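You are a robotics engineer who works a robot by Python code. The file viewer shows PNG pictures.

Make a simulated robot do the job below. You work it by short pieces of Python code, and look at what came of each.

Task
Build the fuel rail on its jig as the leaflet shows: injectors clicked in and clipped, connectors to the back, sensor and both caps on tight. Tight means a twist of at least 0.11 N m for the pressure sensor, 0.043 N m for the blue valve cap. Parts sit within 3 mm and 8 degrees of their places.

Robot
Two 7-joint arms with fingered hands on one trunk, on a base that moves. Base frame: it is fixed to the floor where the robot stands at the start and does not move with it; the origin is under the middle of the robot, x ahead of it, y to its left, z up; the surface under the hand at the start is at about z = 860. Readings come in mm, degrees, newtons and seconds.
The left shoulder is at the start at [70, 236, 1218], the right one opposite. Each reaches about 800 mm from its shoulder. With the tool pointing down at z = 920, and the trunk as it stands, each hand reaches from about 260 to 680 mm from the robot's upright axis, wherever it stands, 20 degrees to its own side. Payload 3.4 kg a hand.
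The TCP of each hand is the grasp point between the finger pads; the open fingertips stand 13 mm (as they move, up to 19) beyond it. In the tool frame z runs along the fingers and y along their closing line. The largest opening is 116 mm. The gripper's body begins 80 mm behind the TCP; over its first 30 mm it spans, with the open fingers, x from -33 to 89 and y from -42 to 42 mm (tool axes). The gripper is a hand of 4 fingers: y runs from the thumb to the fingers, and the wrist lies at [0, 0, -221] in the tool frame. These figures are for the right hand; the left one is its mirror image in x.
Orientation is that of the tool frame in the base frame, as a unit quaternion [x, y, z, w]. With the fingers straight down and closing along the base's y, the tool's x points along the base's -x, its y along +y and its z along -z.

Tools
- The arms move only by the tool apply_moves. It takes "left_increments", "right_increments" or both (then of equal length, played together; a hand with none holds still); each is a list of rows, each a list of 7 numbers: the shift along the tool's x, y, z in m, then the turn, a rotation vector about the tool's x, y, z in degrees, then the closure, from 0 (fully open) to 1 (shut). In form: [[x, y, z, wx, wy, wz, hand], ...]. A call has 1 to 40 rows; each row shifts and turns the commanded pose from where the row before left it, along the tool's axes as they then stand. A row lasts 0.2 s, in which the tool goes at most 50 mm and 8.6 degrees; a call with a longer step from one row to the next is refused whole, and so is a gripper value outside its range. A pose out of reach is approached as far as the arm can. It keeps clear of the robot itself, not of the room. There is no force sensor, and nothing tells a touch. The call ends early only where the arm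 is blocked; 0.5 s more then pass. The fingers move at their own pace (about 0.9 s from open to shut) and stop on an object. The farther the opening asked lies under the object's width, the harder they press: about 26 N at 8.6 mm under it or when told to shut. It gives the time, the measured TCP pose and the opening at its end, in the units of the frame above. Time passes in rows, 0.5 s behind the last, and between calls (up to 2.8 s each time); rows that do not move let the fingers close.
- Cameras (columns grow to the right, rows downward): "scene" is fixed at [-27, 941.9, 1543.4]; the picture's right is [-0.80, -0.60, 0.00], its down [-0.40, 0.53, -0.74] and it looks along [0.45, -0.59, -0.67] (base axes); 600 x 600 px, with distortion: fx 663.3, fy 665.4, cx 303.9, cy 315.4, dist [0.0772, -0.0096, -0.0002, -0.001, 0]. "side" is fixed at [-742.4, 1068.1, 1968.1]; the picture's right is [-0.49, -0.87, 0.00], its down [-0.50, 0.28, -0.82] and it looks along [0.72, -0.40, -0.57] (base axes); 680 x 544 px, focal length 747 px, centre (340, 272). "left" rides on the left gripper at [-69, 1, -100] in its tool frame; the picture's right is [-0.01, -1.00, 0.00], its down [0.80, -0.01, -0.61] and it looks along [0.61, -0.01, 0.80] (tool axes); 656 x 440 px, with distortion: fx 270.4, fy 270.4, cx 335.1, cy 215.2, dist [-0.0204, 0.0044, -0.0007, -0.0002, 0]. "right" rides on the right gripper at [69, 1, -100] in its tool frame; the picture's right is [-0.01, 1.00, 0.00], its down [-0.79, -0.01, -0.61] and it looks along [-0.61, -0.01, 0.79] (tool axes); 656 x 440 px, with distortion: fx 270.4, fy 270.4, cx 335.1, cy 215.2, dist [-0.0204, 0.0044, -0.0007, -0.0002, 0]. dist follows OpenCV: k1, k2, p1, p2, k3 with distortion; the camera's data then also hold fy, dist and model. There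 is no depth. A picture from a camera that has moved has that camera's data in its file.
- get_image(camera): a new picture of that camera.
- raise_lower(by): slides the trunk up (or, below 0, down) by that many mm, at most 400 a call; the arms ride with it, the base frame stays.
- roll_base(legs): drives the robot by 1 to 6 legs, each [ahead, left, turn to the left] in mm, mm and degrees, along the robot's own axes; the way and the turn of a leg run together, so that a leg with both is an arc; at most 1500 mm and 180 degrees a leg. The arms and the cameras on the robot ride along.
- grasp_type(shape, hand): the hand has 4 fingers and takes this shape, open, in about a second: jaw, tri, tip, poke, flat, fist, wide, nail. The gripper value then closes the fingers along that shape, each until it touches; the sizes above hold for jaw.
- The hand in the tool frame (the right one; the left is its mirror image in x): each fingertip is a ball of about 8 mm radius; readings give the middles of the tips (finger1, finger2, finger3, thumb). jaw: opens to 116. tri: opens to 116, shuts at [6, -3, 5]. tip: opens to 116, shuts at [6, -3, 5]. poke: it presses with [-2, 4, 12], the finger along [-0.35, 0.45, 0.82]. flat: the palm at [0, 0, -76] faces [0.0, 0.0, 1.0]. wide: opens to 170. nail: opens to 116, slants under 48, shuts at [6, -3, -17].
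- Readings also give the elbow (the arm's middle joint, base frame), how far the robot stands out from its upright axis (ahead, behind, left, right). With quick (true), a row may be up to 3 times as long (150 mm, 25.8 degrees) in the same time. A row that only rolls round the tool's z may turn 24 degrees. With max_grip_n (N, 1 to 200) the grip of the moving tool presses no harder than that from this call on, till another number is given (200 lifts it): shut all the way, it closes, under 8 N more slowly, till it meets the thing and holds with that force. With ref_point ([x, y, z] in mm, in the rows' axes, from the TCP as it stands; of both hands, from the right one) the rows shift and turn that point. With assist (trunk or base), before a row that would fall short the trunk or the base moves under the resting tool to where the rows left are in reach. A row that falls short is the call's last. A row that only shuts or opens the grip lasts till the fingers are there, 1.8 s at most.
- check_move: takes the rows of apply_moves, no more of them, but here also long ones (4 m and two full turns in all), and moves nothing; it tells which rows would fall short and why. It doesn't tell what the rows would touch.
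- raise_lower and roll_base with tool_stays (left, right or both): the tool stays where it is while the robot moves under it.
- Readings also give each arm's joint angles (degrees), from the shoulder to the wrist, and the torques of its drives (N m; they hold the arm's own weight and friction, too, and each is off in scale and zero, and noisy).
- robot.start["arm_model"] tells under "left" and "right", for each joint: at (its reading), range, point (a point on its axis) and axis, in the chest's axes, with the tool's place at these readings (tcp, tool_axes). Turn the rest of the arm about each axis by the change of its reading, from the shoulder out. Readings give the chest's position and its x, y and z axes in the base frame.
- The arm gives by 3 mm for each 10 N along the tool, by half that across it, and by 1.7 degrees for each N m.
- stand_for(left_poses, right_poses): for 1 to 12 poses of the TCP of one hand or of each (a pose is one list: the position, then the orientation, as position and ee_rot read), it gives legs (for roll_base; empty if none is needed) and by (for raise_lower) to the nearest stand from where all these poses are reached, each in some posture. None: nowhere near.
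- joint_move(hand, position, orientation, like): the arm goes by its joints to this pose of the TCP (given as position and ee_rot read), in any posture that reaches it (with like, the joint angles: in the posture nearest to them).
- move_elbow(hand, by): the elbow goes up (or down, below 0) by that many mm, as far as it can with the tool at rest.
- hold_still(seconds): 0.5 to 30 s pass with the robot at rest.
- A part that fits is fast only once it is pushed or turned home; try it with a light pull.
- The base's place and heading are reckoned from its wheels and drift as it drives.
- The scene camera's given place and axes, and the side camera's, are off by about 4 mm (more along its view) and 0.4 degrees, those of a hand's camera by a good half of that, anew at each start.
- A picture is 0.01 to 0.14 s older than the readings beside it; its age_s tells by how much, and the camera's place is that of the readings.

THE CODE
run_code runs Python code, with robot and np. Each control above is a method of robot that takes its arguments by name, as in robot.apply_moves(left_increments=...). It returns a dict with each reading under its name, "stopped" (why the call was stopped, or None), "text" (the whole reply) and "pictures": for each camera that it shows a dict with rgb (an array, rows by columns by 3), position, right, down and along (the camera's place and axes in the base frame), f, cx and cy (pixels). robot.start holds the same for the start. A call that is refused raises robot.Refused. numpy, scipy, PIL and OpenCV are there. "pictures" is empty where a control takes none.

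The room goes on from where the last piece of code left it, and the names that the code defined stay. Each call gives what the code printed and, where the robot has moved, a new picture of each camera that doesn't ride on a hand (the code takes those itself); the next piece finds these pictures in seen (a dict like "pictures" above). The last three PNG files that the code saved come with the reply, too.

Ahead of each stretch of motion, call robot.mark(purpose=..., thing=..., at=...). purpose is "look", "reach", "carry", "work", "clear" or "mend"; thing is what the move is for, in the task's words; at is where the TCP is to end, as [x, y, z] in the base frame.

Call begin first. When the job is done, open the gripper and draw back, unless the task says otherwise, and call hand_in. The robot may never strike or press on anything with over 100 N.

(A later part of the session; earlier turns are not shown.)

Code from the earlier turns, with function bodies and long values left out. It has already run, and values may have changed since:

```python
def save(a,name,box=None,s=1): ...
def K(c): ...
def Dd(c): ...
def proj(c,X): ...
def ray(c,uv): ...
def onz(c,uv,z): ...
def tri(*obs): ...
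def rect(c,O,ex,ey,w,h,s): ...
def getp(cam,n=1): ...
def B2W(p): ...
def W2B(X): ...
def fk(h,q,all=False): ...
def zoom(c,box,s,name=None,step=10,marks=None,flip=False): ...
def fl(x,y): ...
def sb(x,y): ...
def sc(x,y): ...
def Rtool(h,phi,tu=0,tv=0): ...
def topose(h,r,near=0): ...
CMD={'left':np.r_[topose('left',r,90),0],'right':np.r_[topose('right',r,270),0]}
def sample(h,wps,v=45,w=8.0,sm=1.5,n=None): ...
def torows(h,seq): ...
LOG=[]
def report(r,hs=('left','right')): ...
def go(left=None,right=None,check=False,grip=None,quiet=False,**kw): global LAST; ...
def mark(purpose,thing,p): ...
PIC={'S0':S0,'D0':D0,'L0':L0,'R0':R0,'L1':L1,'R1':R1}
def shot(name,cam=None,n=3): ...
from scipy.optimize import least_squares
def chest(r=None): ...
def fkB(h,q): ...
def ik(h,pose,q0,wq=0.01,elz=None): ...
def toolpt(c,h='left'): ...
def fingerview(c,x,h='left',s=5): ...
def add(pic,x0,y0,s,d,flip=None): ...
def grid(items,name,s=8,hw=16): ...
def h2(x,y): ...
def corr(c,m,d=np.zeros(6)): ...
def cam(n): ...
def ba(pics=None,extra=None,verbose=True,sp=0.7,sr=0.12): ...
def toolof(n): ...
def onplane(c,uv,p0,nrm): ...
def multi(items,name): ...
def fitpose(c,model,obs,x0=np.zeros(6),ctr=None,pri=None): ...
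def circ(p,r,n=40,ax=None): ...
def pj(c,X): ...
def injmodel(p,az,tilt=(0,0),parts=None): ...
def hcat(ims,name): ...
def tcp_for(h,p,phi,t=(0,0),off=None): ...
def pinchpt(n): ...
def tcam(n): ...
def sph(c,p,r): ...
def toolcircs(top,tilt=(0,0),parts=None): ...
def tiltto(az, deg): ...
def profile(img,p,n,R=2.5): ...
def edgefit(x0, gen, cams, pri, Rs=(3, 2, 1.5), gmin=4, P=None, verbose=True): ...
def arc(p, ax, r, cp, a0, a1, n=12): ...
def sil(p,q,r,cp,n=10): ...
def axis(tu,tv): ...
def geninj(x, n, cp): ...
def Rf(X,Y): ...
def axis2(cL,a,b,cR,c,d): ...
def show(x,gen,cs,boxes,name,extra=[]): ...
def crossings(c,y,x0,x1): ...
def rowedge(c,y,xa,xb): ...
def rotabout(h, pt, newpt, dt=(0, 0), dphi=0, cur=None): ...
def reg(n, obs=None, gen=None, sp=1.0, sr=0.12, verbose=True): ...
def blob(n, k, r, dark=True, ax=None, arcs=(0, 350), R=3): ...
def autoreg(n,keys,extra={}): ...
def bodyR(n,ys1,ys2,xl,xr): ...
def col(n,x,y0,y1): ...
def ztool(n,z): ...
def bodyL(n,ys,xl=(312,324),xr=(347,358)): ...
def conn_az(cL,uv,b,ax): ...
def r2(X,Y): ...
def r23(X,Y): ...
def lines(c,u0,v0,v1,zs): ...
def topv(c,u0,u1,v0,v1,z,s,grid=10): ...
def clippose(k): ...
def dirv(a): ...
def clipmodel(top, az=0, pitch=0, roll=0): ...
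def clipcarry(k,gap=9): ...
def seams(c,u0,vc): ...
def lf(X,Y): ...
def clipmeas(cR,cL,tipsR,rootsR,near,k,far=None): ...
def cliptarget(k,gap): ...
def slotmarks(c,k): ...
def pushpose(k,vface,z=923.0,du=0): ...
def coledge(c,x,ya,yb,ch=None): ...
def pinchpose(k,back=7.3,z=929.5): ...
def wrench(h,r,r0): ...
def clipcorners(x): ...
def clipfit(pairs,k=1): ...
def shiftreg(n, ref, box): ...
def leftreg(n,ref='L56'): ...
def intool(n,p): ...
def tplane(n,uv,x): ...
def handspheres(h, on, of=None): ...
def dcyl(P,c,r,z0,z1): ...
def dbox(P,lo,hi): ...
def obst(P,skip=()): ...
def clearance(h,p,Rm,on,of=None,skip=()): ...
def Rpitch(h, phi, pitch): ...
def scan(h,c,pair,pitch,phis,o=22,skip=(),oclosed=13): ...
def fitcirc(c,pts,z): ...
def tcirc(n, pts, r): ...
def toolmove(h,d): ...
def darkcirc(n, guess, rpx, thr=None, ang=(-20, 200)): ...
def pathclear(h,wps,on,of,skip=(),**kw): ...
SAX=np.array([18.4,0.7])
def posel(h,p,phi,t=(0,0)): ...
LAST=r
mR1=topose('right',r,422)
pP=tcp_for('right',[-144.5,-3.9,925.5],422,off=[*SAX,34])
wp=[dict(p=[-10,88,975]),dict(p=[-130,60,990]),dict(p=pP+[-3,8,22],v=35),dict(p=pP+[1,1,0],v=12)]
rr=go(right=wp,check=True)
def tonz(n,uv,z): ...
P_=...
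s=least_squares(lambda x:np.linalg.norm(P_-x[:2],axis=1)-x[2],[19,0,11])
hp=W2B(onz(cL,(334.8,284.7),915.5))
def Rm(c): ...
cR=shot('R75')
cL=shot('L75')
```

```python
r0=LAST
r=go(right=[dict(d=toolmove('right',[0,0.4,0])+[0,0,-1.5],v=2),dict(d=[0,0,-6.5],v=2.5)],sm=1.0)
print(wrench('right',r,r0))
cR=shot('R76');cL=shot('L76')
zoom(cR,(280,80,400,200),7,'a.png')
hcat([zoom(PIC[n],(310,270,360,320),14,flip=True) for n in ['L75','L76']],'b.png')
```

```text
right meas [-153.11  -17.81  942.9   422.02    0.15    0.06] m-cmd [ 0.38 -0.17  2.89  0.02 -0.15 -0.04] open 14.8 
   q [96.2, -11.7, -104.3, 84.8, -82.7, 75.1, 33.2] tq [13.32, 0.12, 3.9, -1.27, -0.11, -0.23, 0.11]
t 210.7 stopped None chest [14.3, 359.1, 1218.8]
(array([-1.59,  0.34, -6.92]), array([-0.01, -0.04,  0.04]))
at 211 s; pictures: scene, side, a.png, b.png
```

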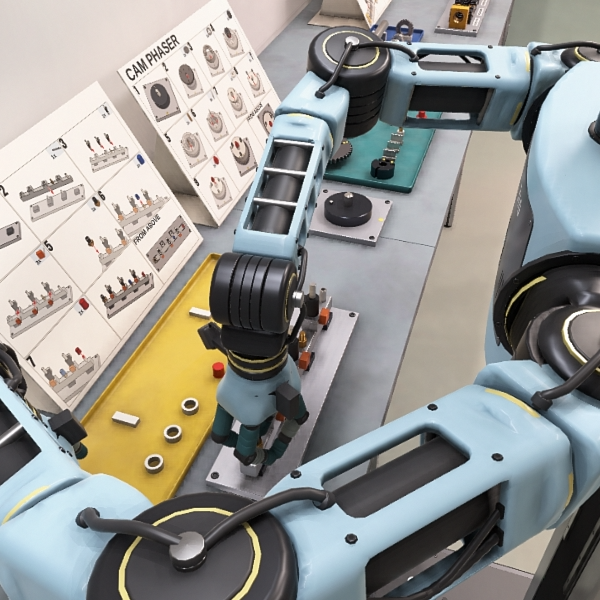

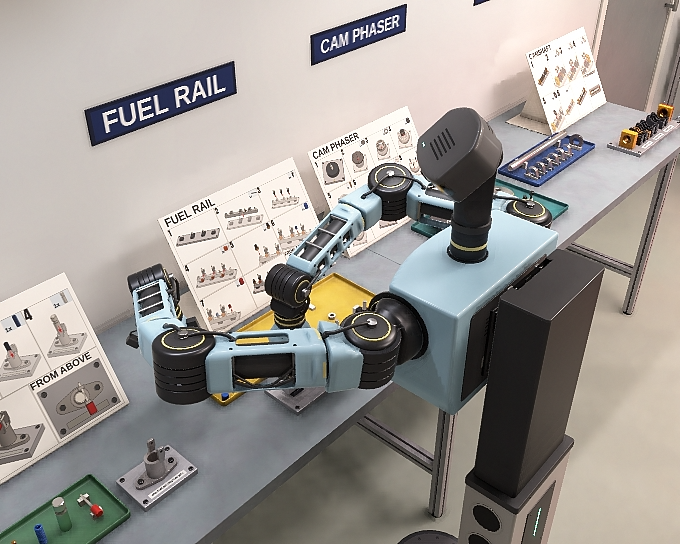

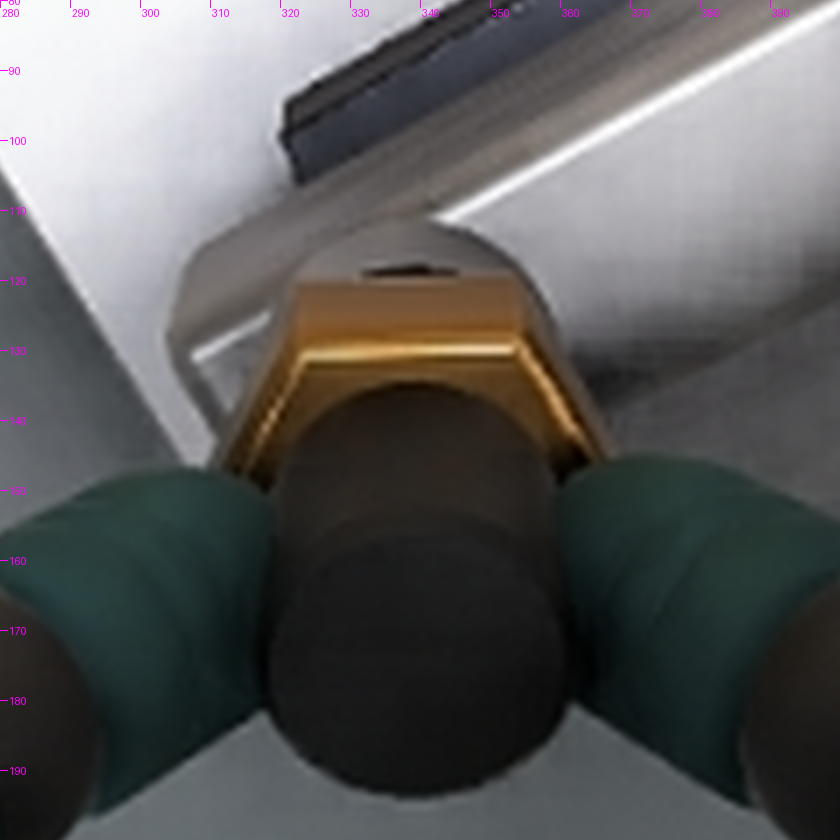

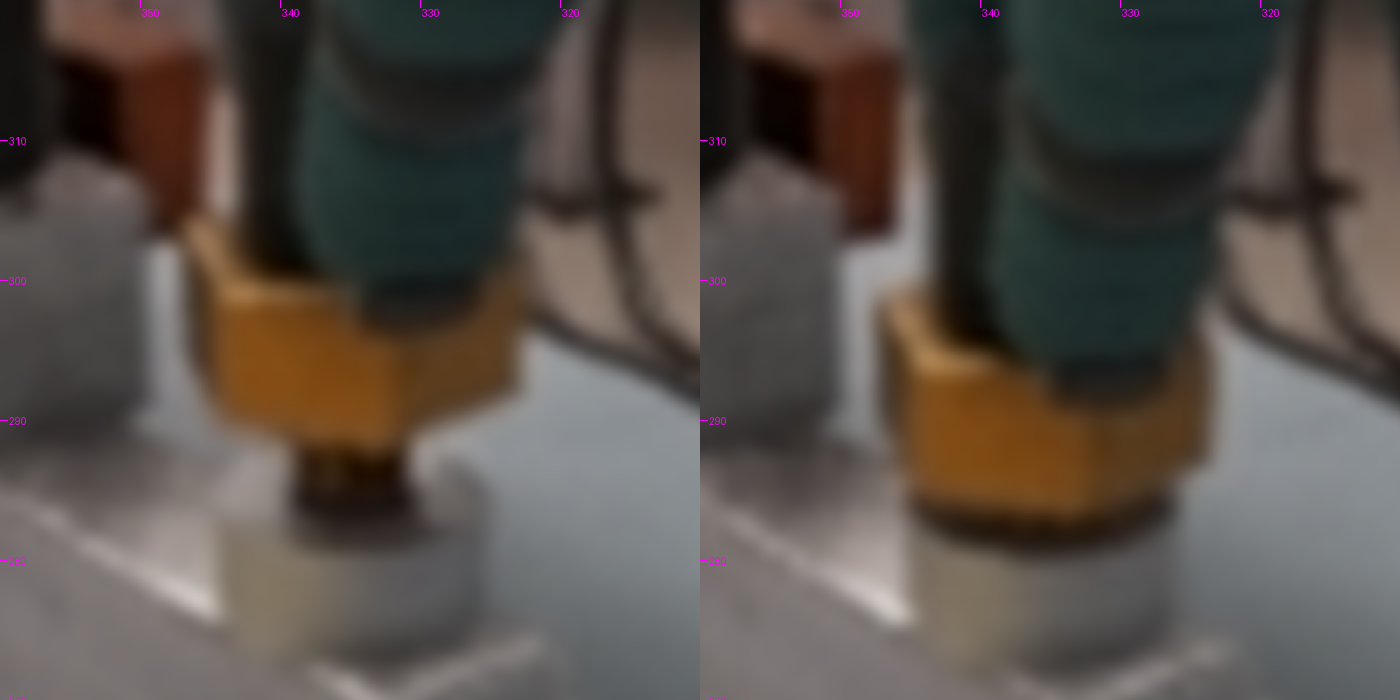

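```python
def arc(h,dphi,ax,dz=0,dxy=(0,0),cm=None,step=6,**kw):
    cm=CMD[h] if cm is None else cm;a=np.array([ax[0],ax[1],ax[2] if len(ax)>2 else 5.]);c=cm[:3]+Rtool(h,*cm[3:6])@a;n=max(1,int(np.ceil(abs(dphi)/step)));out=[]
    for i in range(1,n+1):
        f=i/n;ph=cm[3]+dphi*f
        out.append(dict(p=c+np.array([dxy[0]*f,dxy[1]*f,dz*f])-Rtool(h,ph,*cm[4:6])@a,phi=ph,**kw))
    return out
wp=arc('right',-120,[18.4,0.6],dz=0.3)
print(pathclear('right',wp,13,-5,skip=('sensor',)))
rr=go(right=wp,check=True)
if 'every row' in rr['text']:
    mark('work','pressure sensor: screw in',wp[-1]['p'])
    r=go(right=wp)
    print(wrench('right',r,r0))
    cR=shot('R77');cL=shot('L77')
    zoom(cR,(280,80,400,200),7,'a.png')
    hcat([zoom(PIC[n],(310,270,360,320),14,flip=True) for n in ['L76','L77']],'b.png')
```

```text
(np.float64(9.52365608975082), 'con1', 16)
17 rows; every row is in reach
right fingertips at the last pose, as now bent (base frame): [[292.0, 609.0, 938.0], [323.0, 633.0, 940.0], [331.0, 627.0, 940.0], [314.0, 592.0, 937.0]]
right meas [-155.15   14.68  941.8   302.13    0.01   -0.11] m-cmd [-1.59  0.43  1.33  0.13 -0.29 -0.21] open 14.8 
   q [99.8, -13.5, -109.3, 78.2, -75.8, 71.1, 145.8] tq [13.61, 0.77, 2.66, -0.92, 0.34, 0.58, 0.16]
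t 214.8 stopped None chest [13.9, 360.8, 1221.6]
(array([ 2.33, -0.82, -6.18]), array([-0.14,  0.01, -0.02]))
at 215 s; pictures: scene, side, a.png, b.png
```

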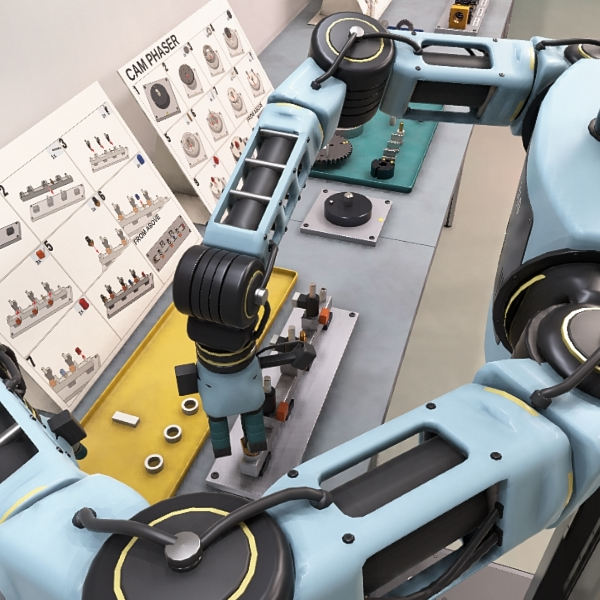

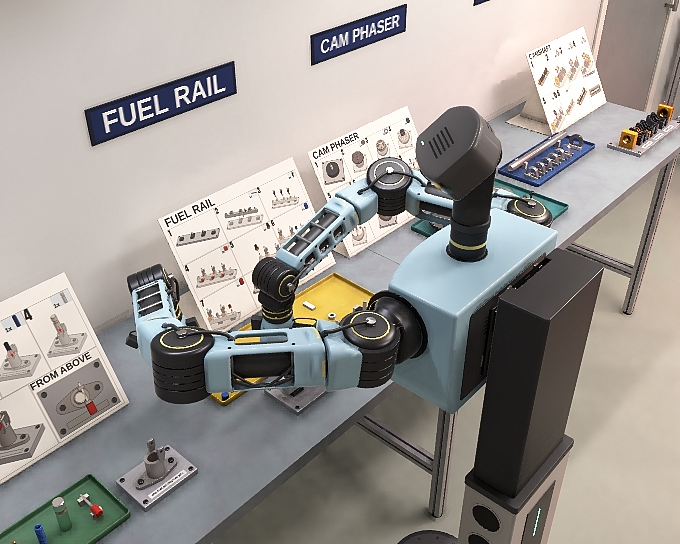

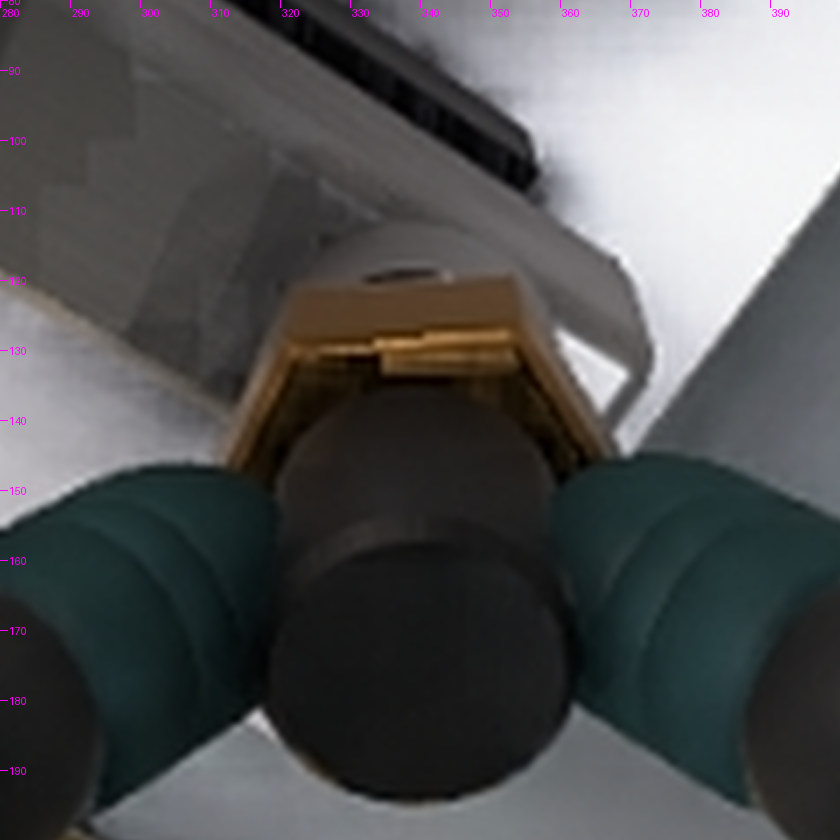

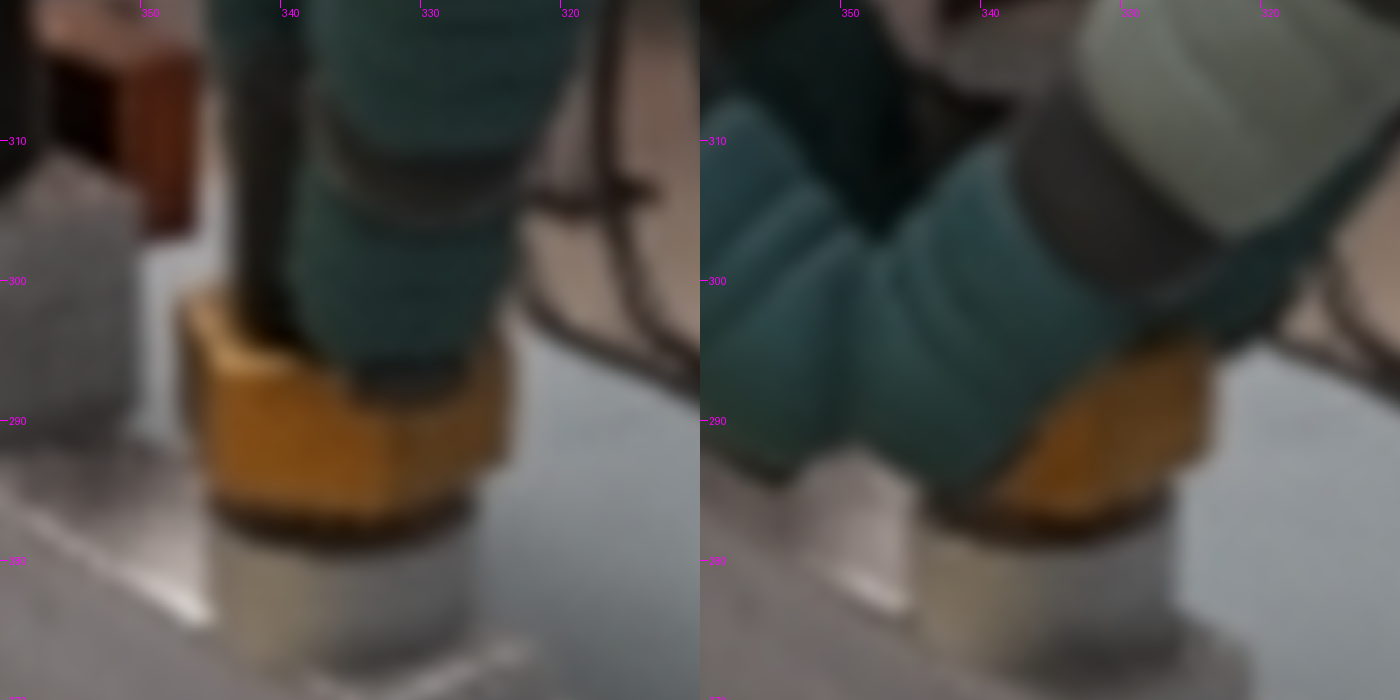

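```python
C0=LOG[-2][0]['right'].copy();print(C0)
def back(h,dphi,ax,dz=0,o=25,dxy=(0,0)):
    w0=dict(d=[0,0,dz],o=o,n=1.6);cm=CMD[h].copy();cm[2]+=dz
    return [w0]+arc(h,dphi,ax,cm=cm,dxy=dxy)
wp=back('right',120,[18.4,0.6],dz=1.6)
print(pathclear('right',wp,25,25,skip=('sensor',)))
r=go(right=wp,w=8.4,sm=1.0)
cR=shot('R78');cL=shot('L78')
zoom(cR,(280,80,400,200),7,'a.png')
hcat([zoom(PIC[n],(310,270,360,320),14,flip=True) for n in ['L76','L78']],'b.png')
print(tcirc('R78',darkcirc('R78',(339,171),22.5,ang=(10,170)),9.05))
```

```text
[-153.49  -17.64  940.01  422.      0.3     0.1     0.92]
(np.float64(6.548127629815131), 'con1', 0)
right meas [-156.39  -17.22  943.2   422.02    0.21   -0.09] m-cmd [-2.91  0.42  1.29  0.02 -0.09 -0.19] open 24.5 
   q [95.8, -12.1, -104.5, 84.3, -82.8, 75.1, 32.9] tq [15.59, 0.75, 5.36, -0.9, 0.01, 0.08, 0.11]
t 218.8 stopped None chest [14.1, 360.7, 1220.7]
(array([15.29,  2.69,  0.72]), np.float64(0.7232898859936192))
at 219 s; pictures: scene, side, a.png, b.png
```

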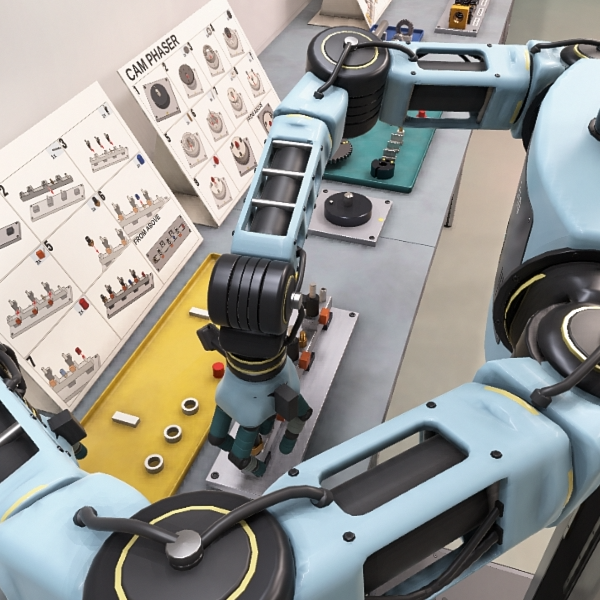

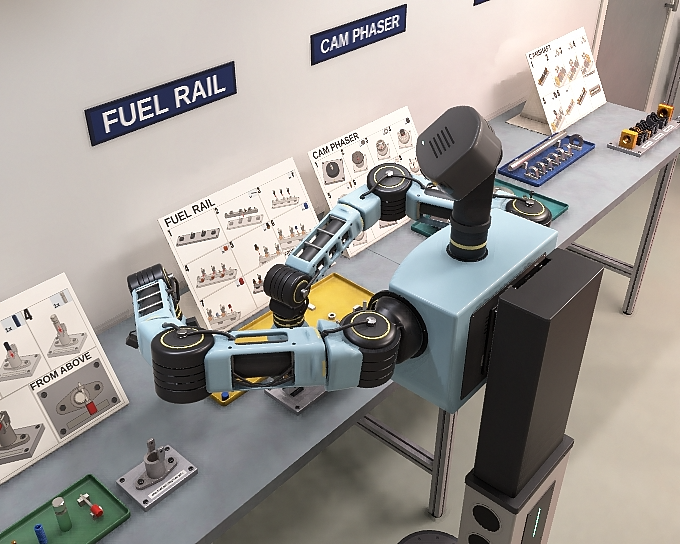

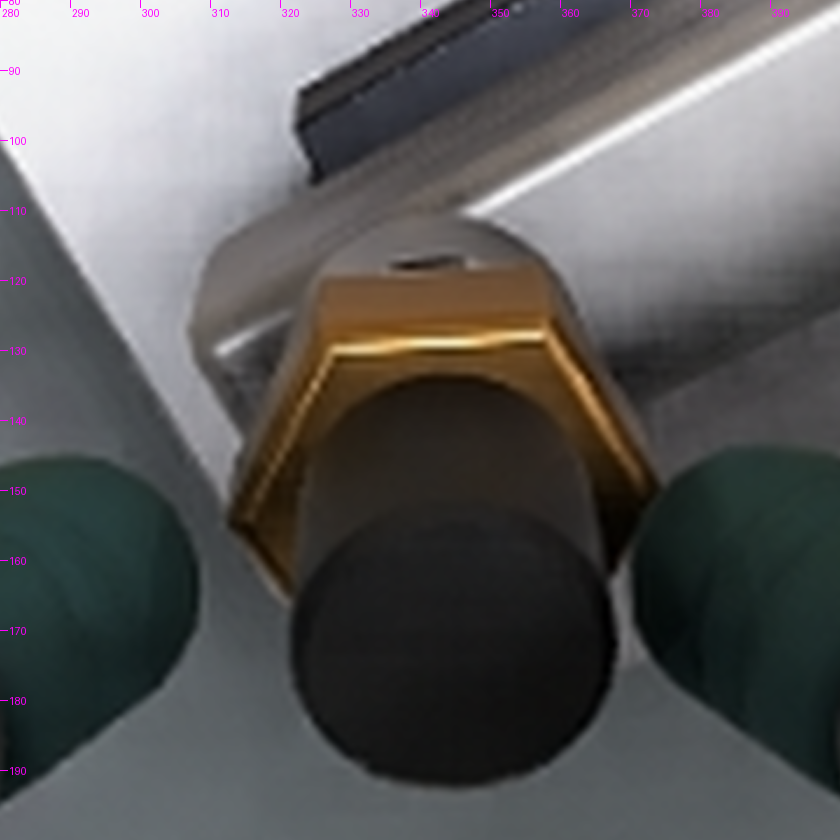

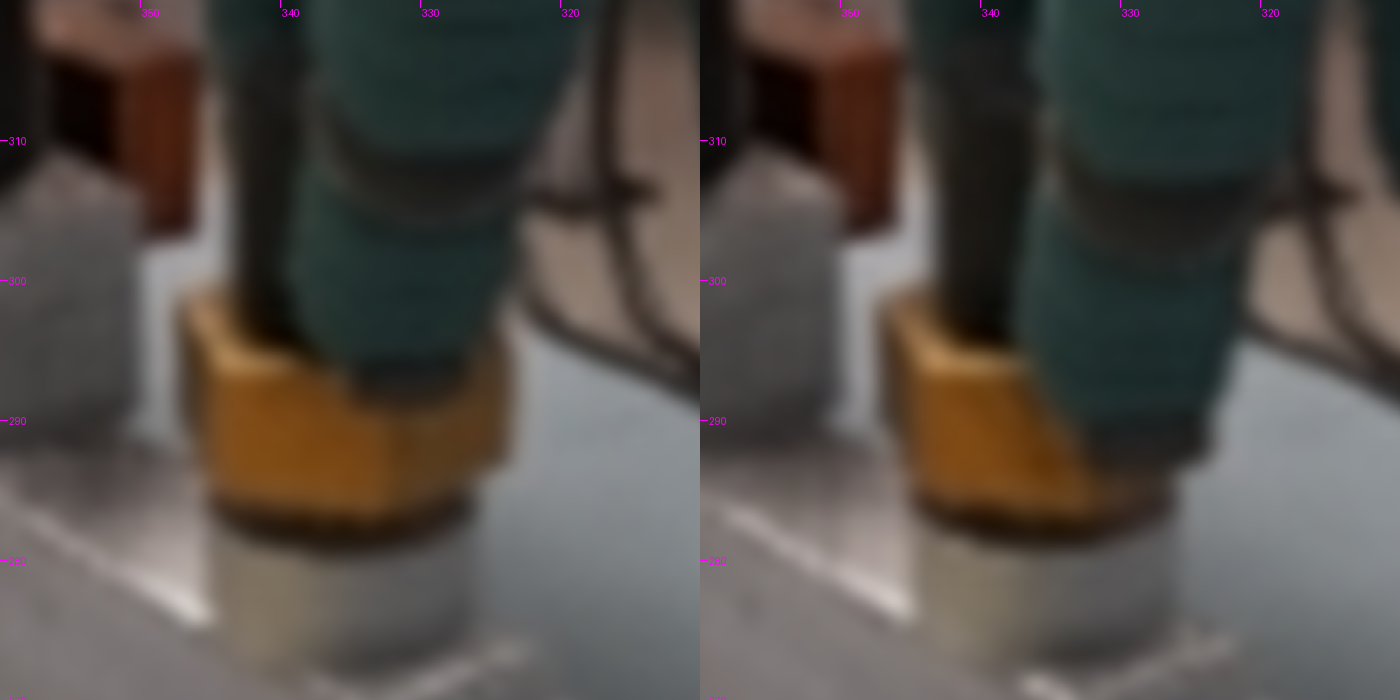

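```python
r=go(right=[dict(d=toolmove('right',[0.1,1.8,0]),o=21,v=2),dict(o=9,n=1.5)],sm=0.6)
shot('R79');rA=r
wp=arc('right',-120,[18.4,0.6],dz=-1.2,dxy=(-0.8,0.2))
r=go(right=wp)
print(wrench('right',r,r0))
cR=shot('R80');cL=shot('L79')
hcat([zoom(PIC[n],(280,80,400,200),7) for n in ['R79','R80']],'a.png')
hcat([zoom(PIC[n],(310,270,360,320),14,flip=True) for n in ['L77','L79']],'b.png')
```

```text
right meas [-155.43  -19.98  941.6   422.02    0.21   -0.09] m-cmd [-3.58 -1.58 -0.3   0.02 -0.09 -0.19] open 15.6 
   q [95.8, -11.9, -104.6, 84.9, -82.9, 74.9, 33.3] tq [15.59, 0.87, 5.23, -1.02, -0.12, 0.31, 0.15]
t 220.8 stopped None chest [14.0, 361.1, 1220.7]
right meas [-155.46   15.32  940.    302.13   -0.04    0.34] m-cmd [-2.73  1.62 -0.87  0.13 -0.34  0.24] open 15.6 
   q [101.1, -13.3, -109.8, 78.8, -74.4, 70.1, 145.8] tq [13.23, 0.13, 3.26, -0.06, 1.21, 1.03, 0.19]
t 224.7 stopped None chest [16.1, 362.5, 1217.0]
(array([ 4.25, -4.44, -3.25]), array([-0.24,  0.02, -0.05]))
at 225 s; pictures: scene, side, a.png, b.png
```

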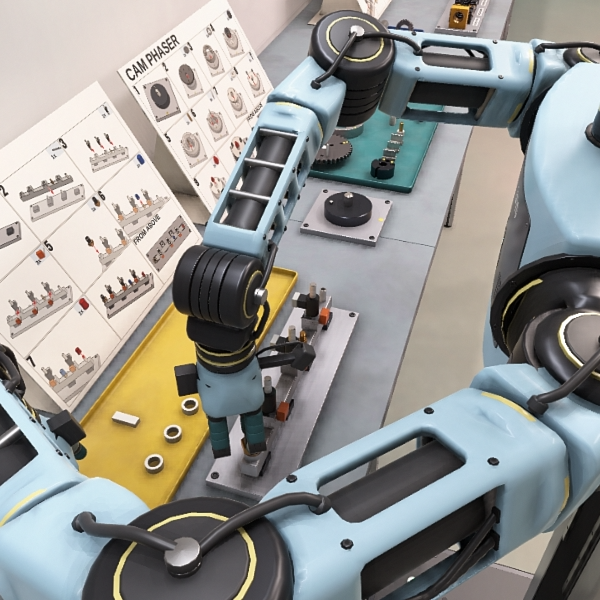

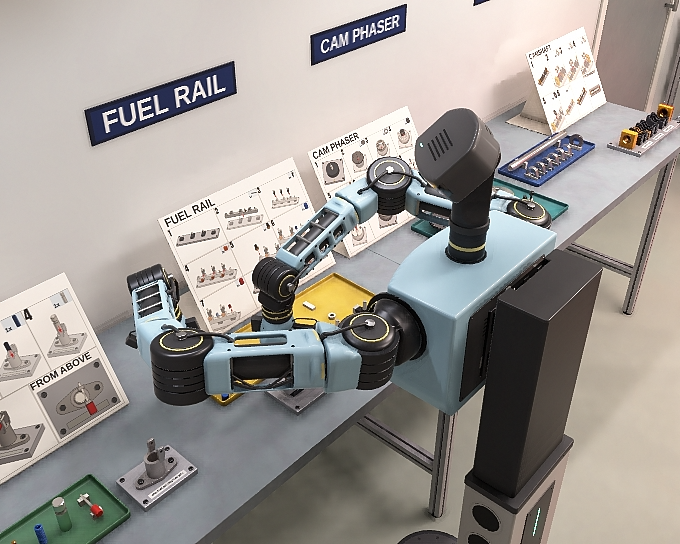

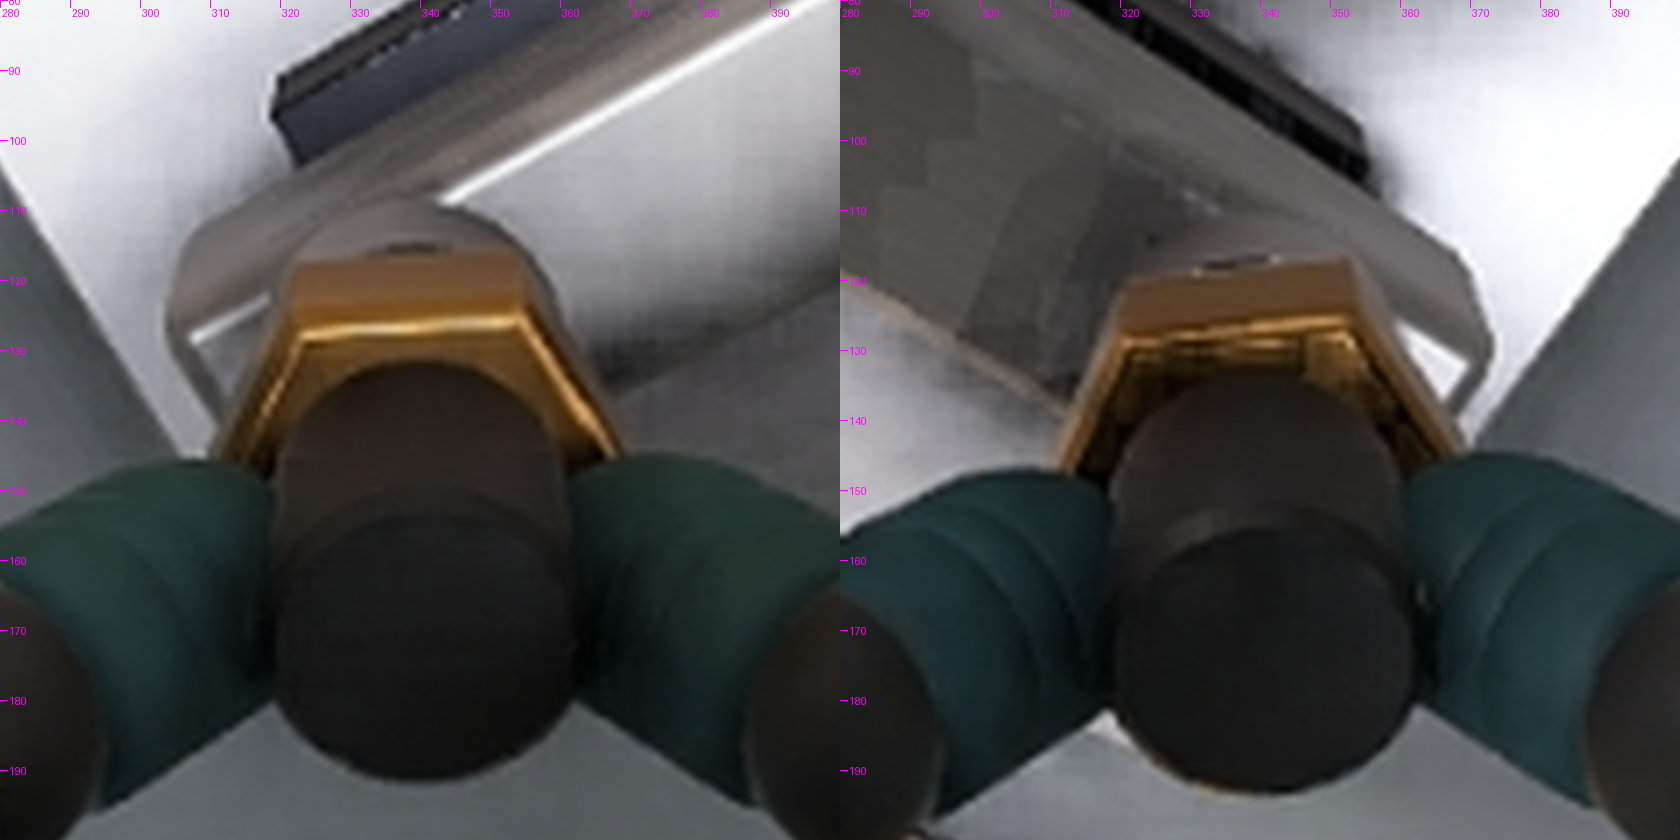

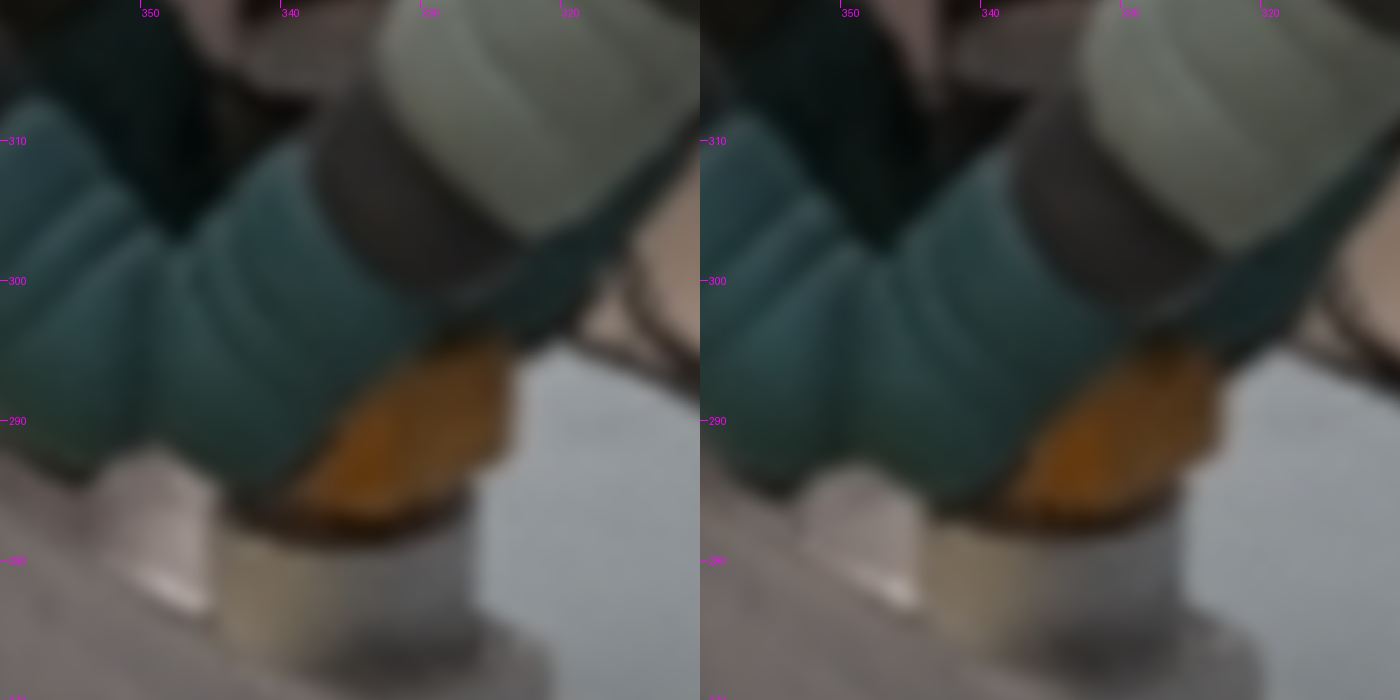

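```python
wp=back('right',120,[18.4,0.6],dz=0.4,dxy=(0.8,-0.2))
r=go(right=wp,w=8.4,sm=1.0)
cR=shot('R81');cL=shot('L80')
zoom(cR,(280,80,400,200),7,'a.png')
hcat([zoom(PIC[n],(310,270,360,320),14,flip=True) for n in ['L78','L80']],'b.png')
```

```text
right meas [-153.18  -19.26  939.3   422.02    0.      0.  ] m-cmd [-1.33 -0.87 -1.8   0.02 -0.3  -0.1 ] open 25.5 
   q [96.5, -11.6, -104.8, 85.3, -82.3, 74.5, 33.3] tq [14.89, 0.97, 5.1, -0.9, -0.06, 0.04, 0.06]
t 228.6 stopped None chest [13.6, 360.5, 1217.3]
at 229 s; pictures: scene, side, a.png, b.png
```

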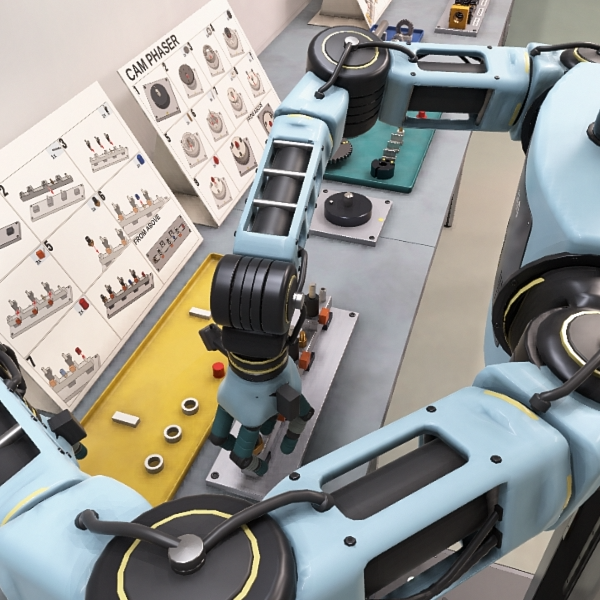

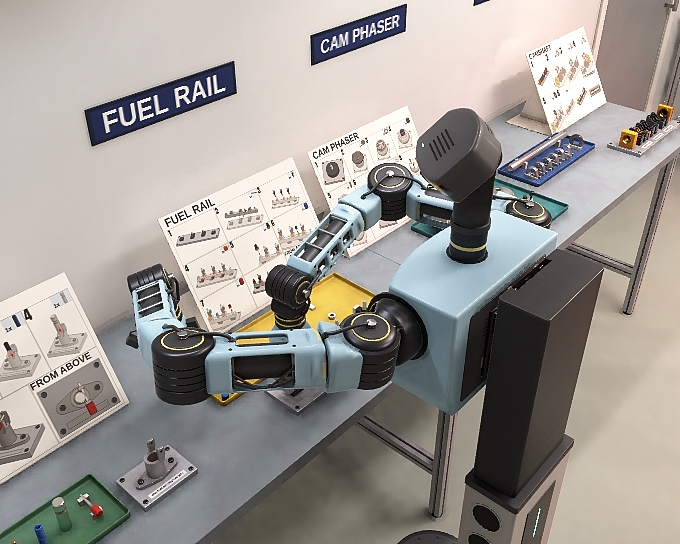

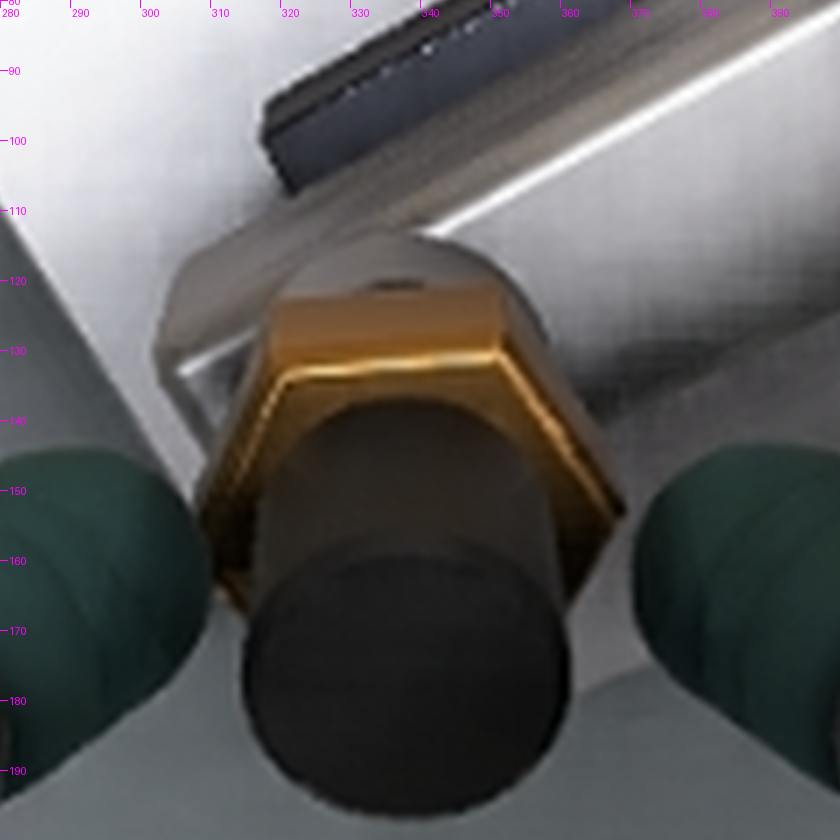

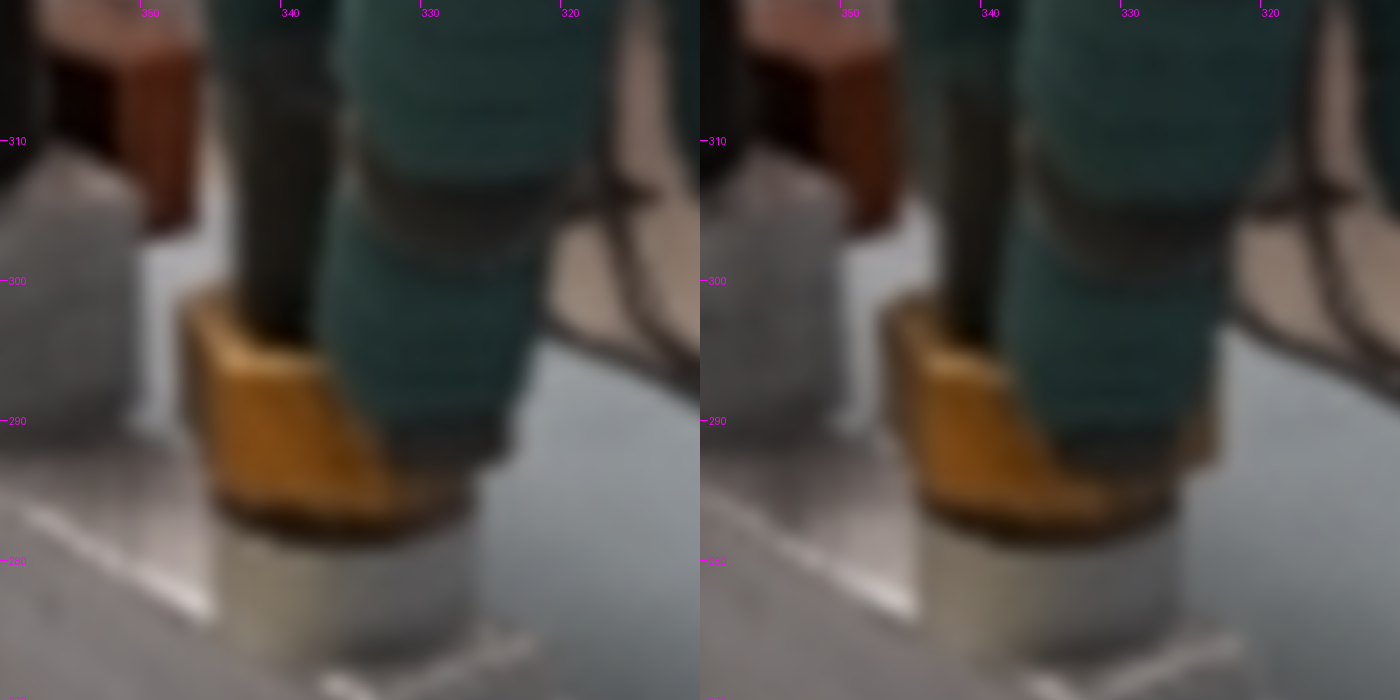

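```python
r=go(right=[dict(d=toolmove('right',[-0.4,-0.8,-1.6]),o=21,v=2),dict(o=9,n=1.5)],sm=0.6)
shot('R82');rA=r
wp=arc('right',-120,[18.4,0.6],dz=-1.0,dxy=(-1.5,1.6))
r=go(right=wp)
print(wrench('right',r,r0))
cR=shot('R83');cL=shot('L81')
hcat([zoom(PIC[n],(280,80,400,200),7) for n in ['R82','R83']],'a.png')
hcat([zoom(PIC[n],(310,270,360,320),14,flip=True) for n in ['L79','L81']],'b.png')
```

```text
right meas [-153.45  -17.59  941.    421.91    0.      0.  ] m-cmd [-0.71  0.79 -1.7  -0.09 -0.3  -0.1 ] open 16.9 
   q [96.5, -11.7, -104.7, 85.1, -82.1, 74.6, 33.3] tq [16.54, 0.91, 6.05, -0.95, -0.12, -0.06, 0.2]
t 230.5 stopped None chest [13.7, 360.5, 1217.3]
right meas [-155.74   15.73  941.5   302.38   -0.14    0.21] m-cmd [-1.42  0.62 -0.37  0.38 -0.44  0.11] open 16.3 
   q [100.1, -13.5, -109.2, 77.8, -75.2, 71.2, 145.2] tq [15.56, 1.39, 4.14, -1.61, 0.0, 0.31, 0.13]
t 234.4 stopped None chest [13.4, 361.0, 1217.3]
(array([ 1.21,  0.55, -1.69]), array([-0.11,  0.01,  0.01]))
at 234 s; pictures: scene, side, a.png, b.png
```

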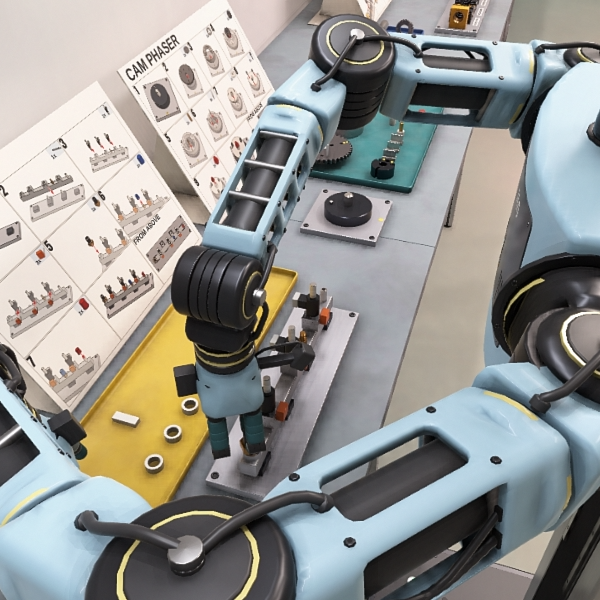

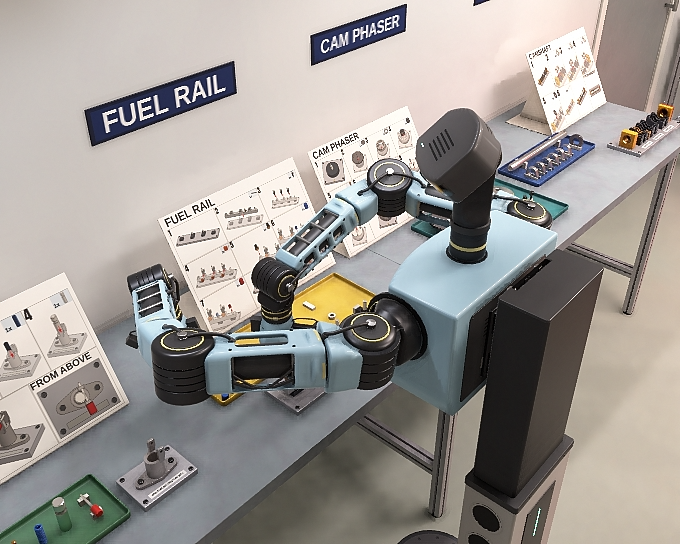

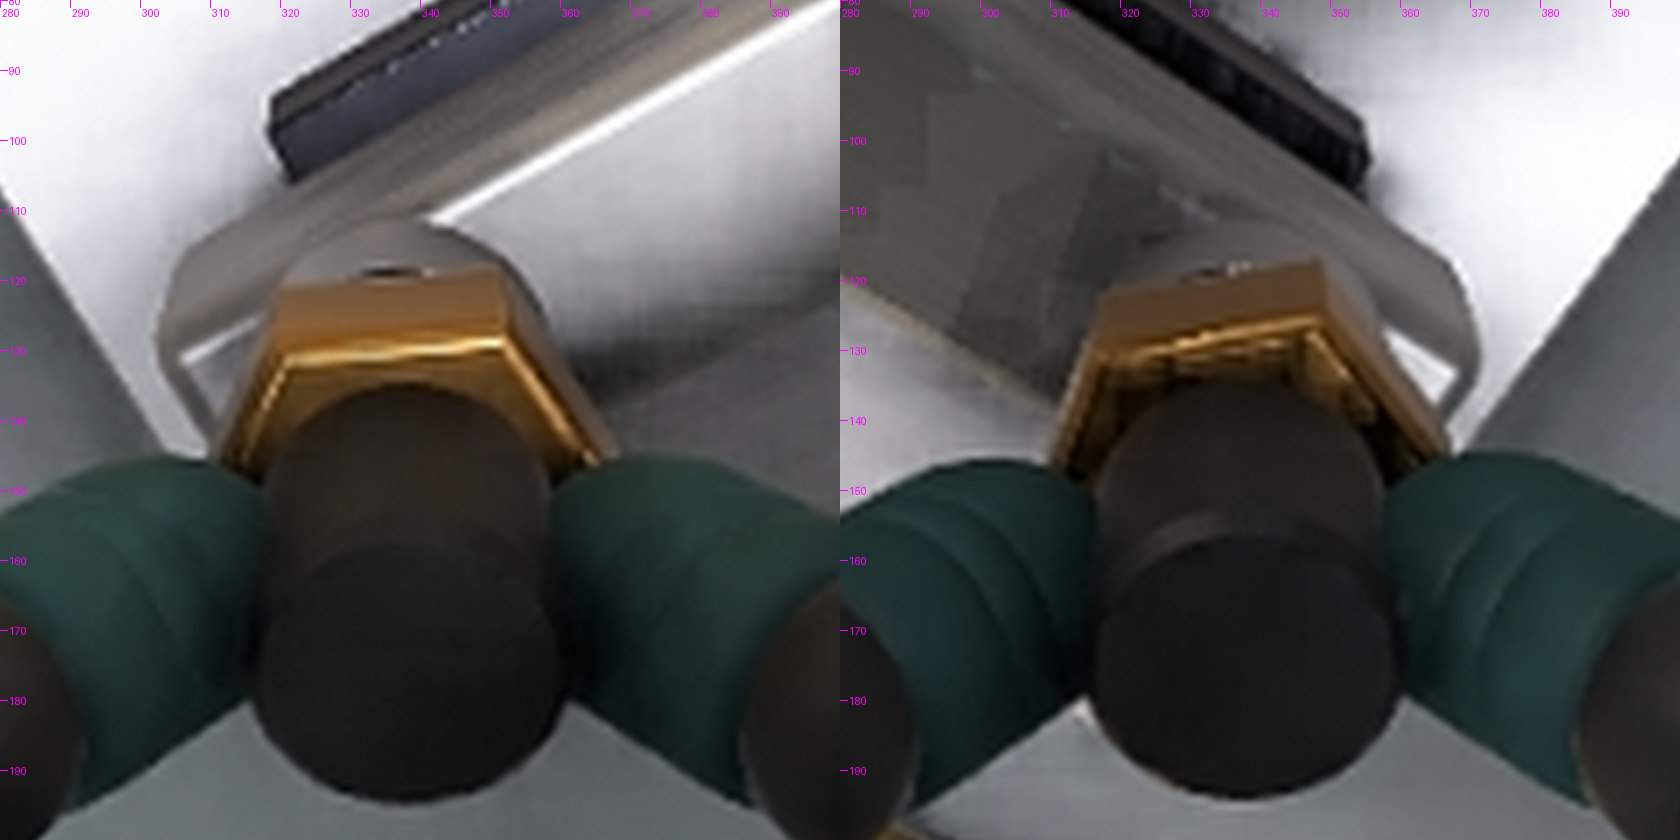

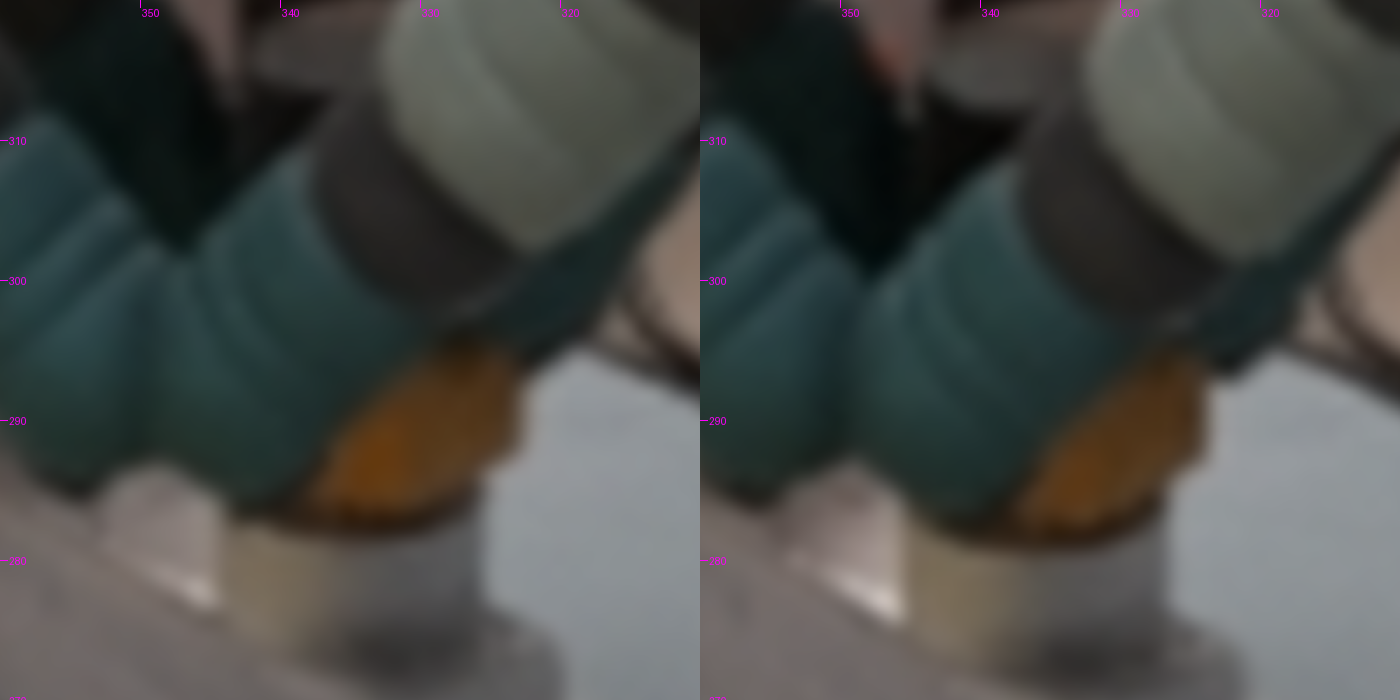

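```python
wp=back('right',120,[18.4,0.6],dz=0.7,dxy=(1.2,-1.5))
r=go(right=wp,w=8.4,sm=1.0)
cR=shot('R84');cL=shot('L82')
zoom(cR,(280,80,400,200),7,'a.png')
hcat([zoom(PIC[n],(310,270,360,320),14,flip=True) for n in ['L80','L82']],'b.png')
```

```text
right meas [-153.59  -18.91  943.2   422.14   -0.09   -0.21] m-cmd [-0.55 -0.63  0.8   0.14 -0.39 -0.31] open 25.1 
   q [96.3, -11.7, -104.0, 85.0, -82.4, 75.5, 33.2] tq [14.85, 0.68, 5.16, -1.36, 0.01, 0.02, 0.14]
t 238.3 stopped None chest [13.5, 360.5, 1217.3]
at 238 s; pictures: scene, side, a.png, b.png
```

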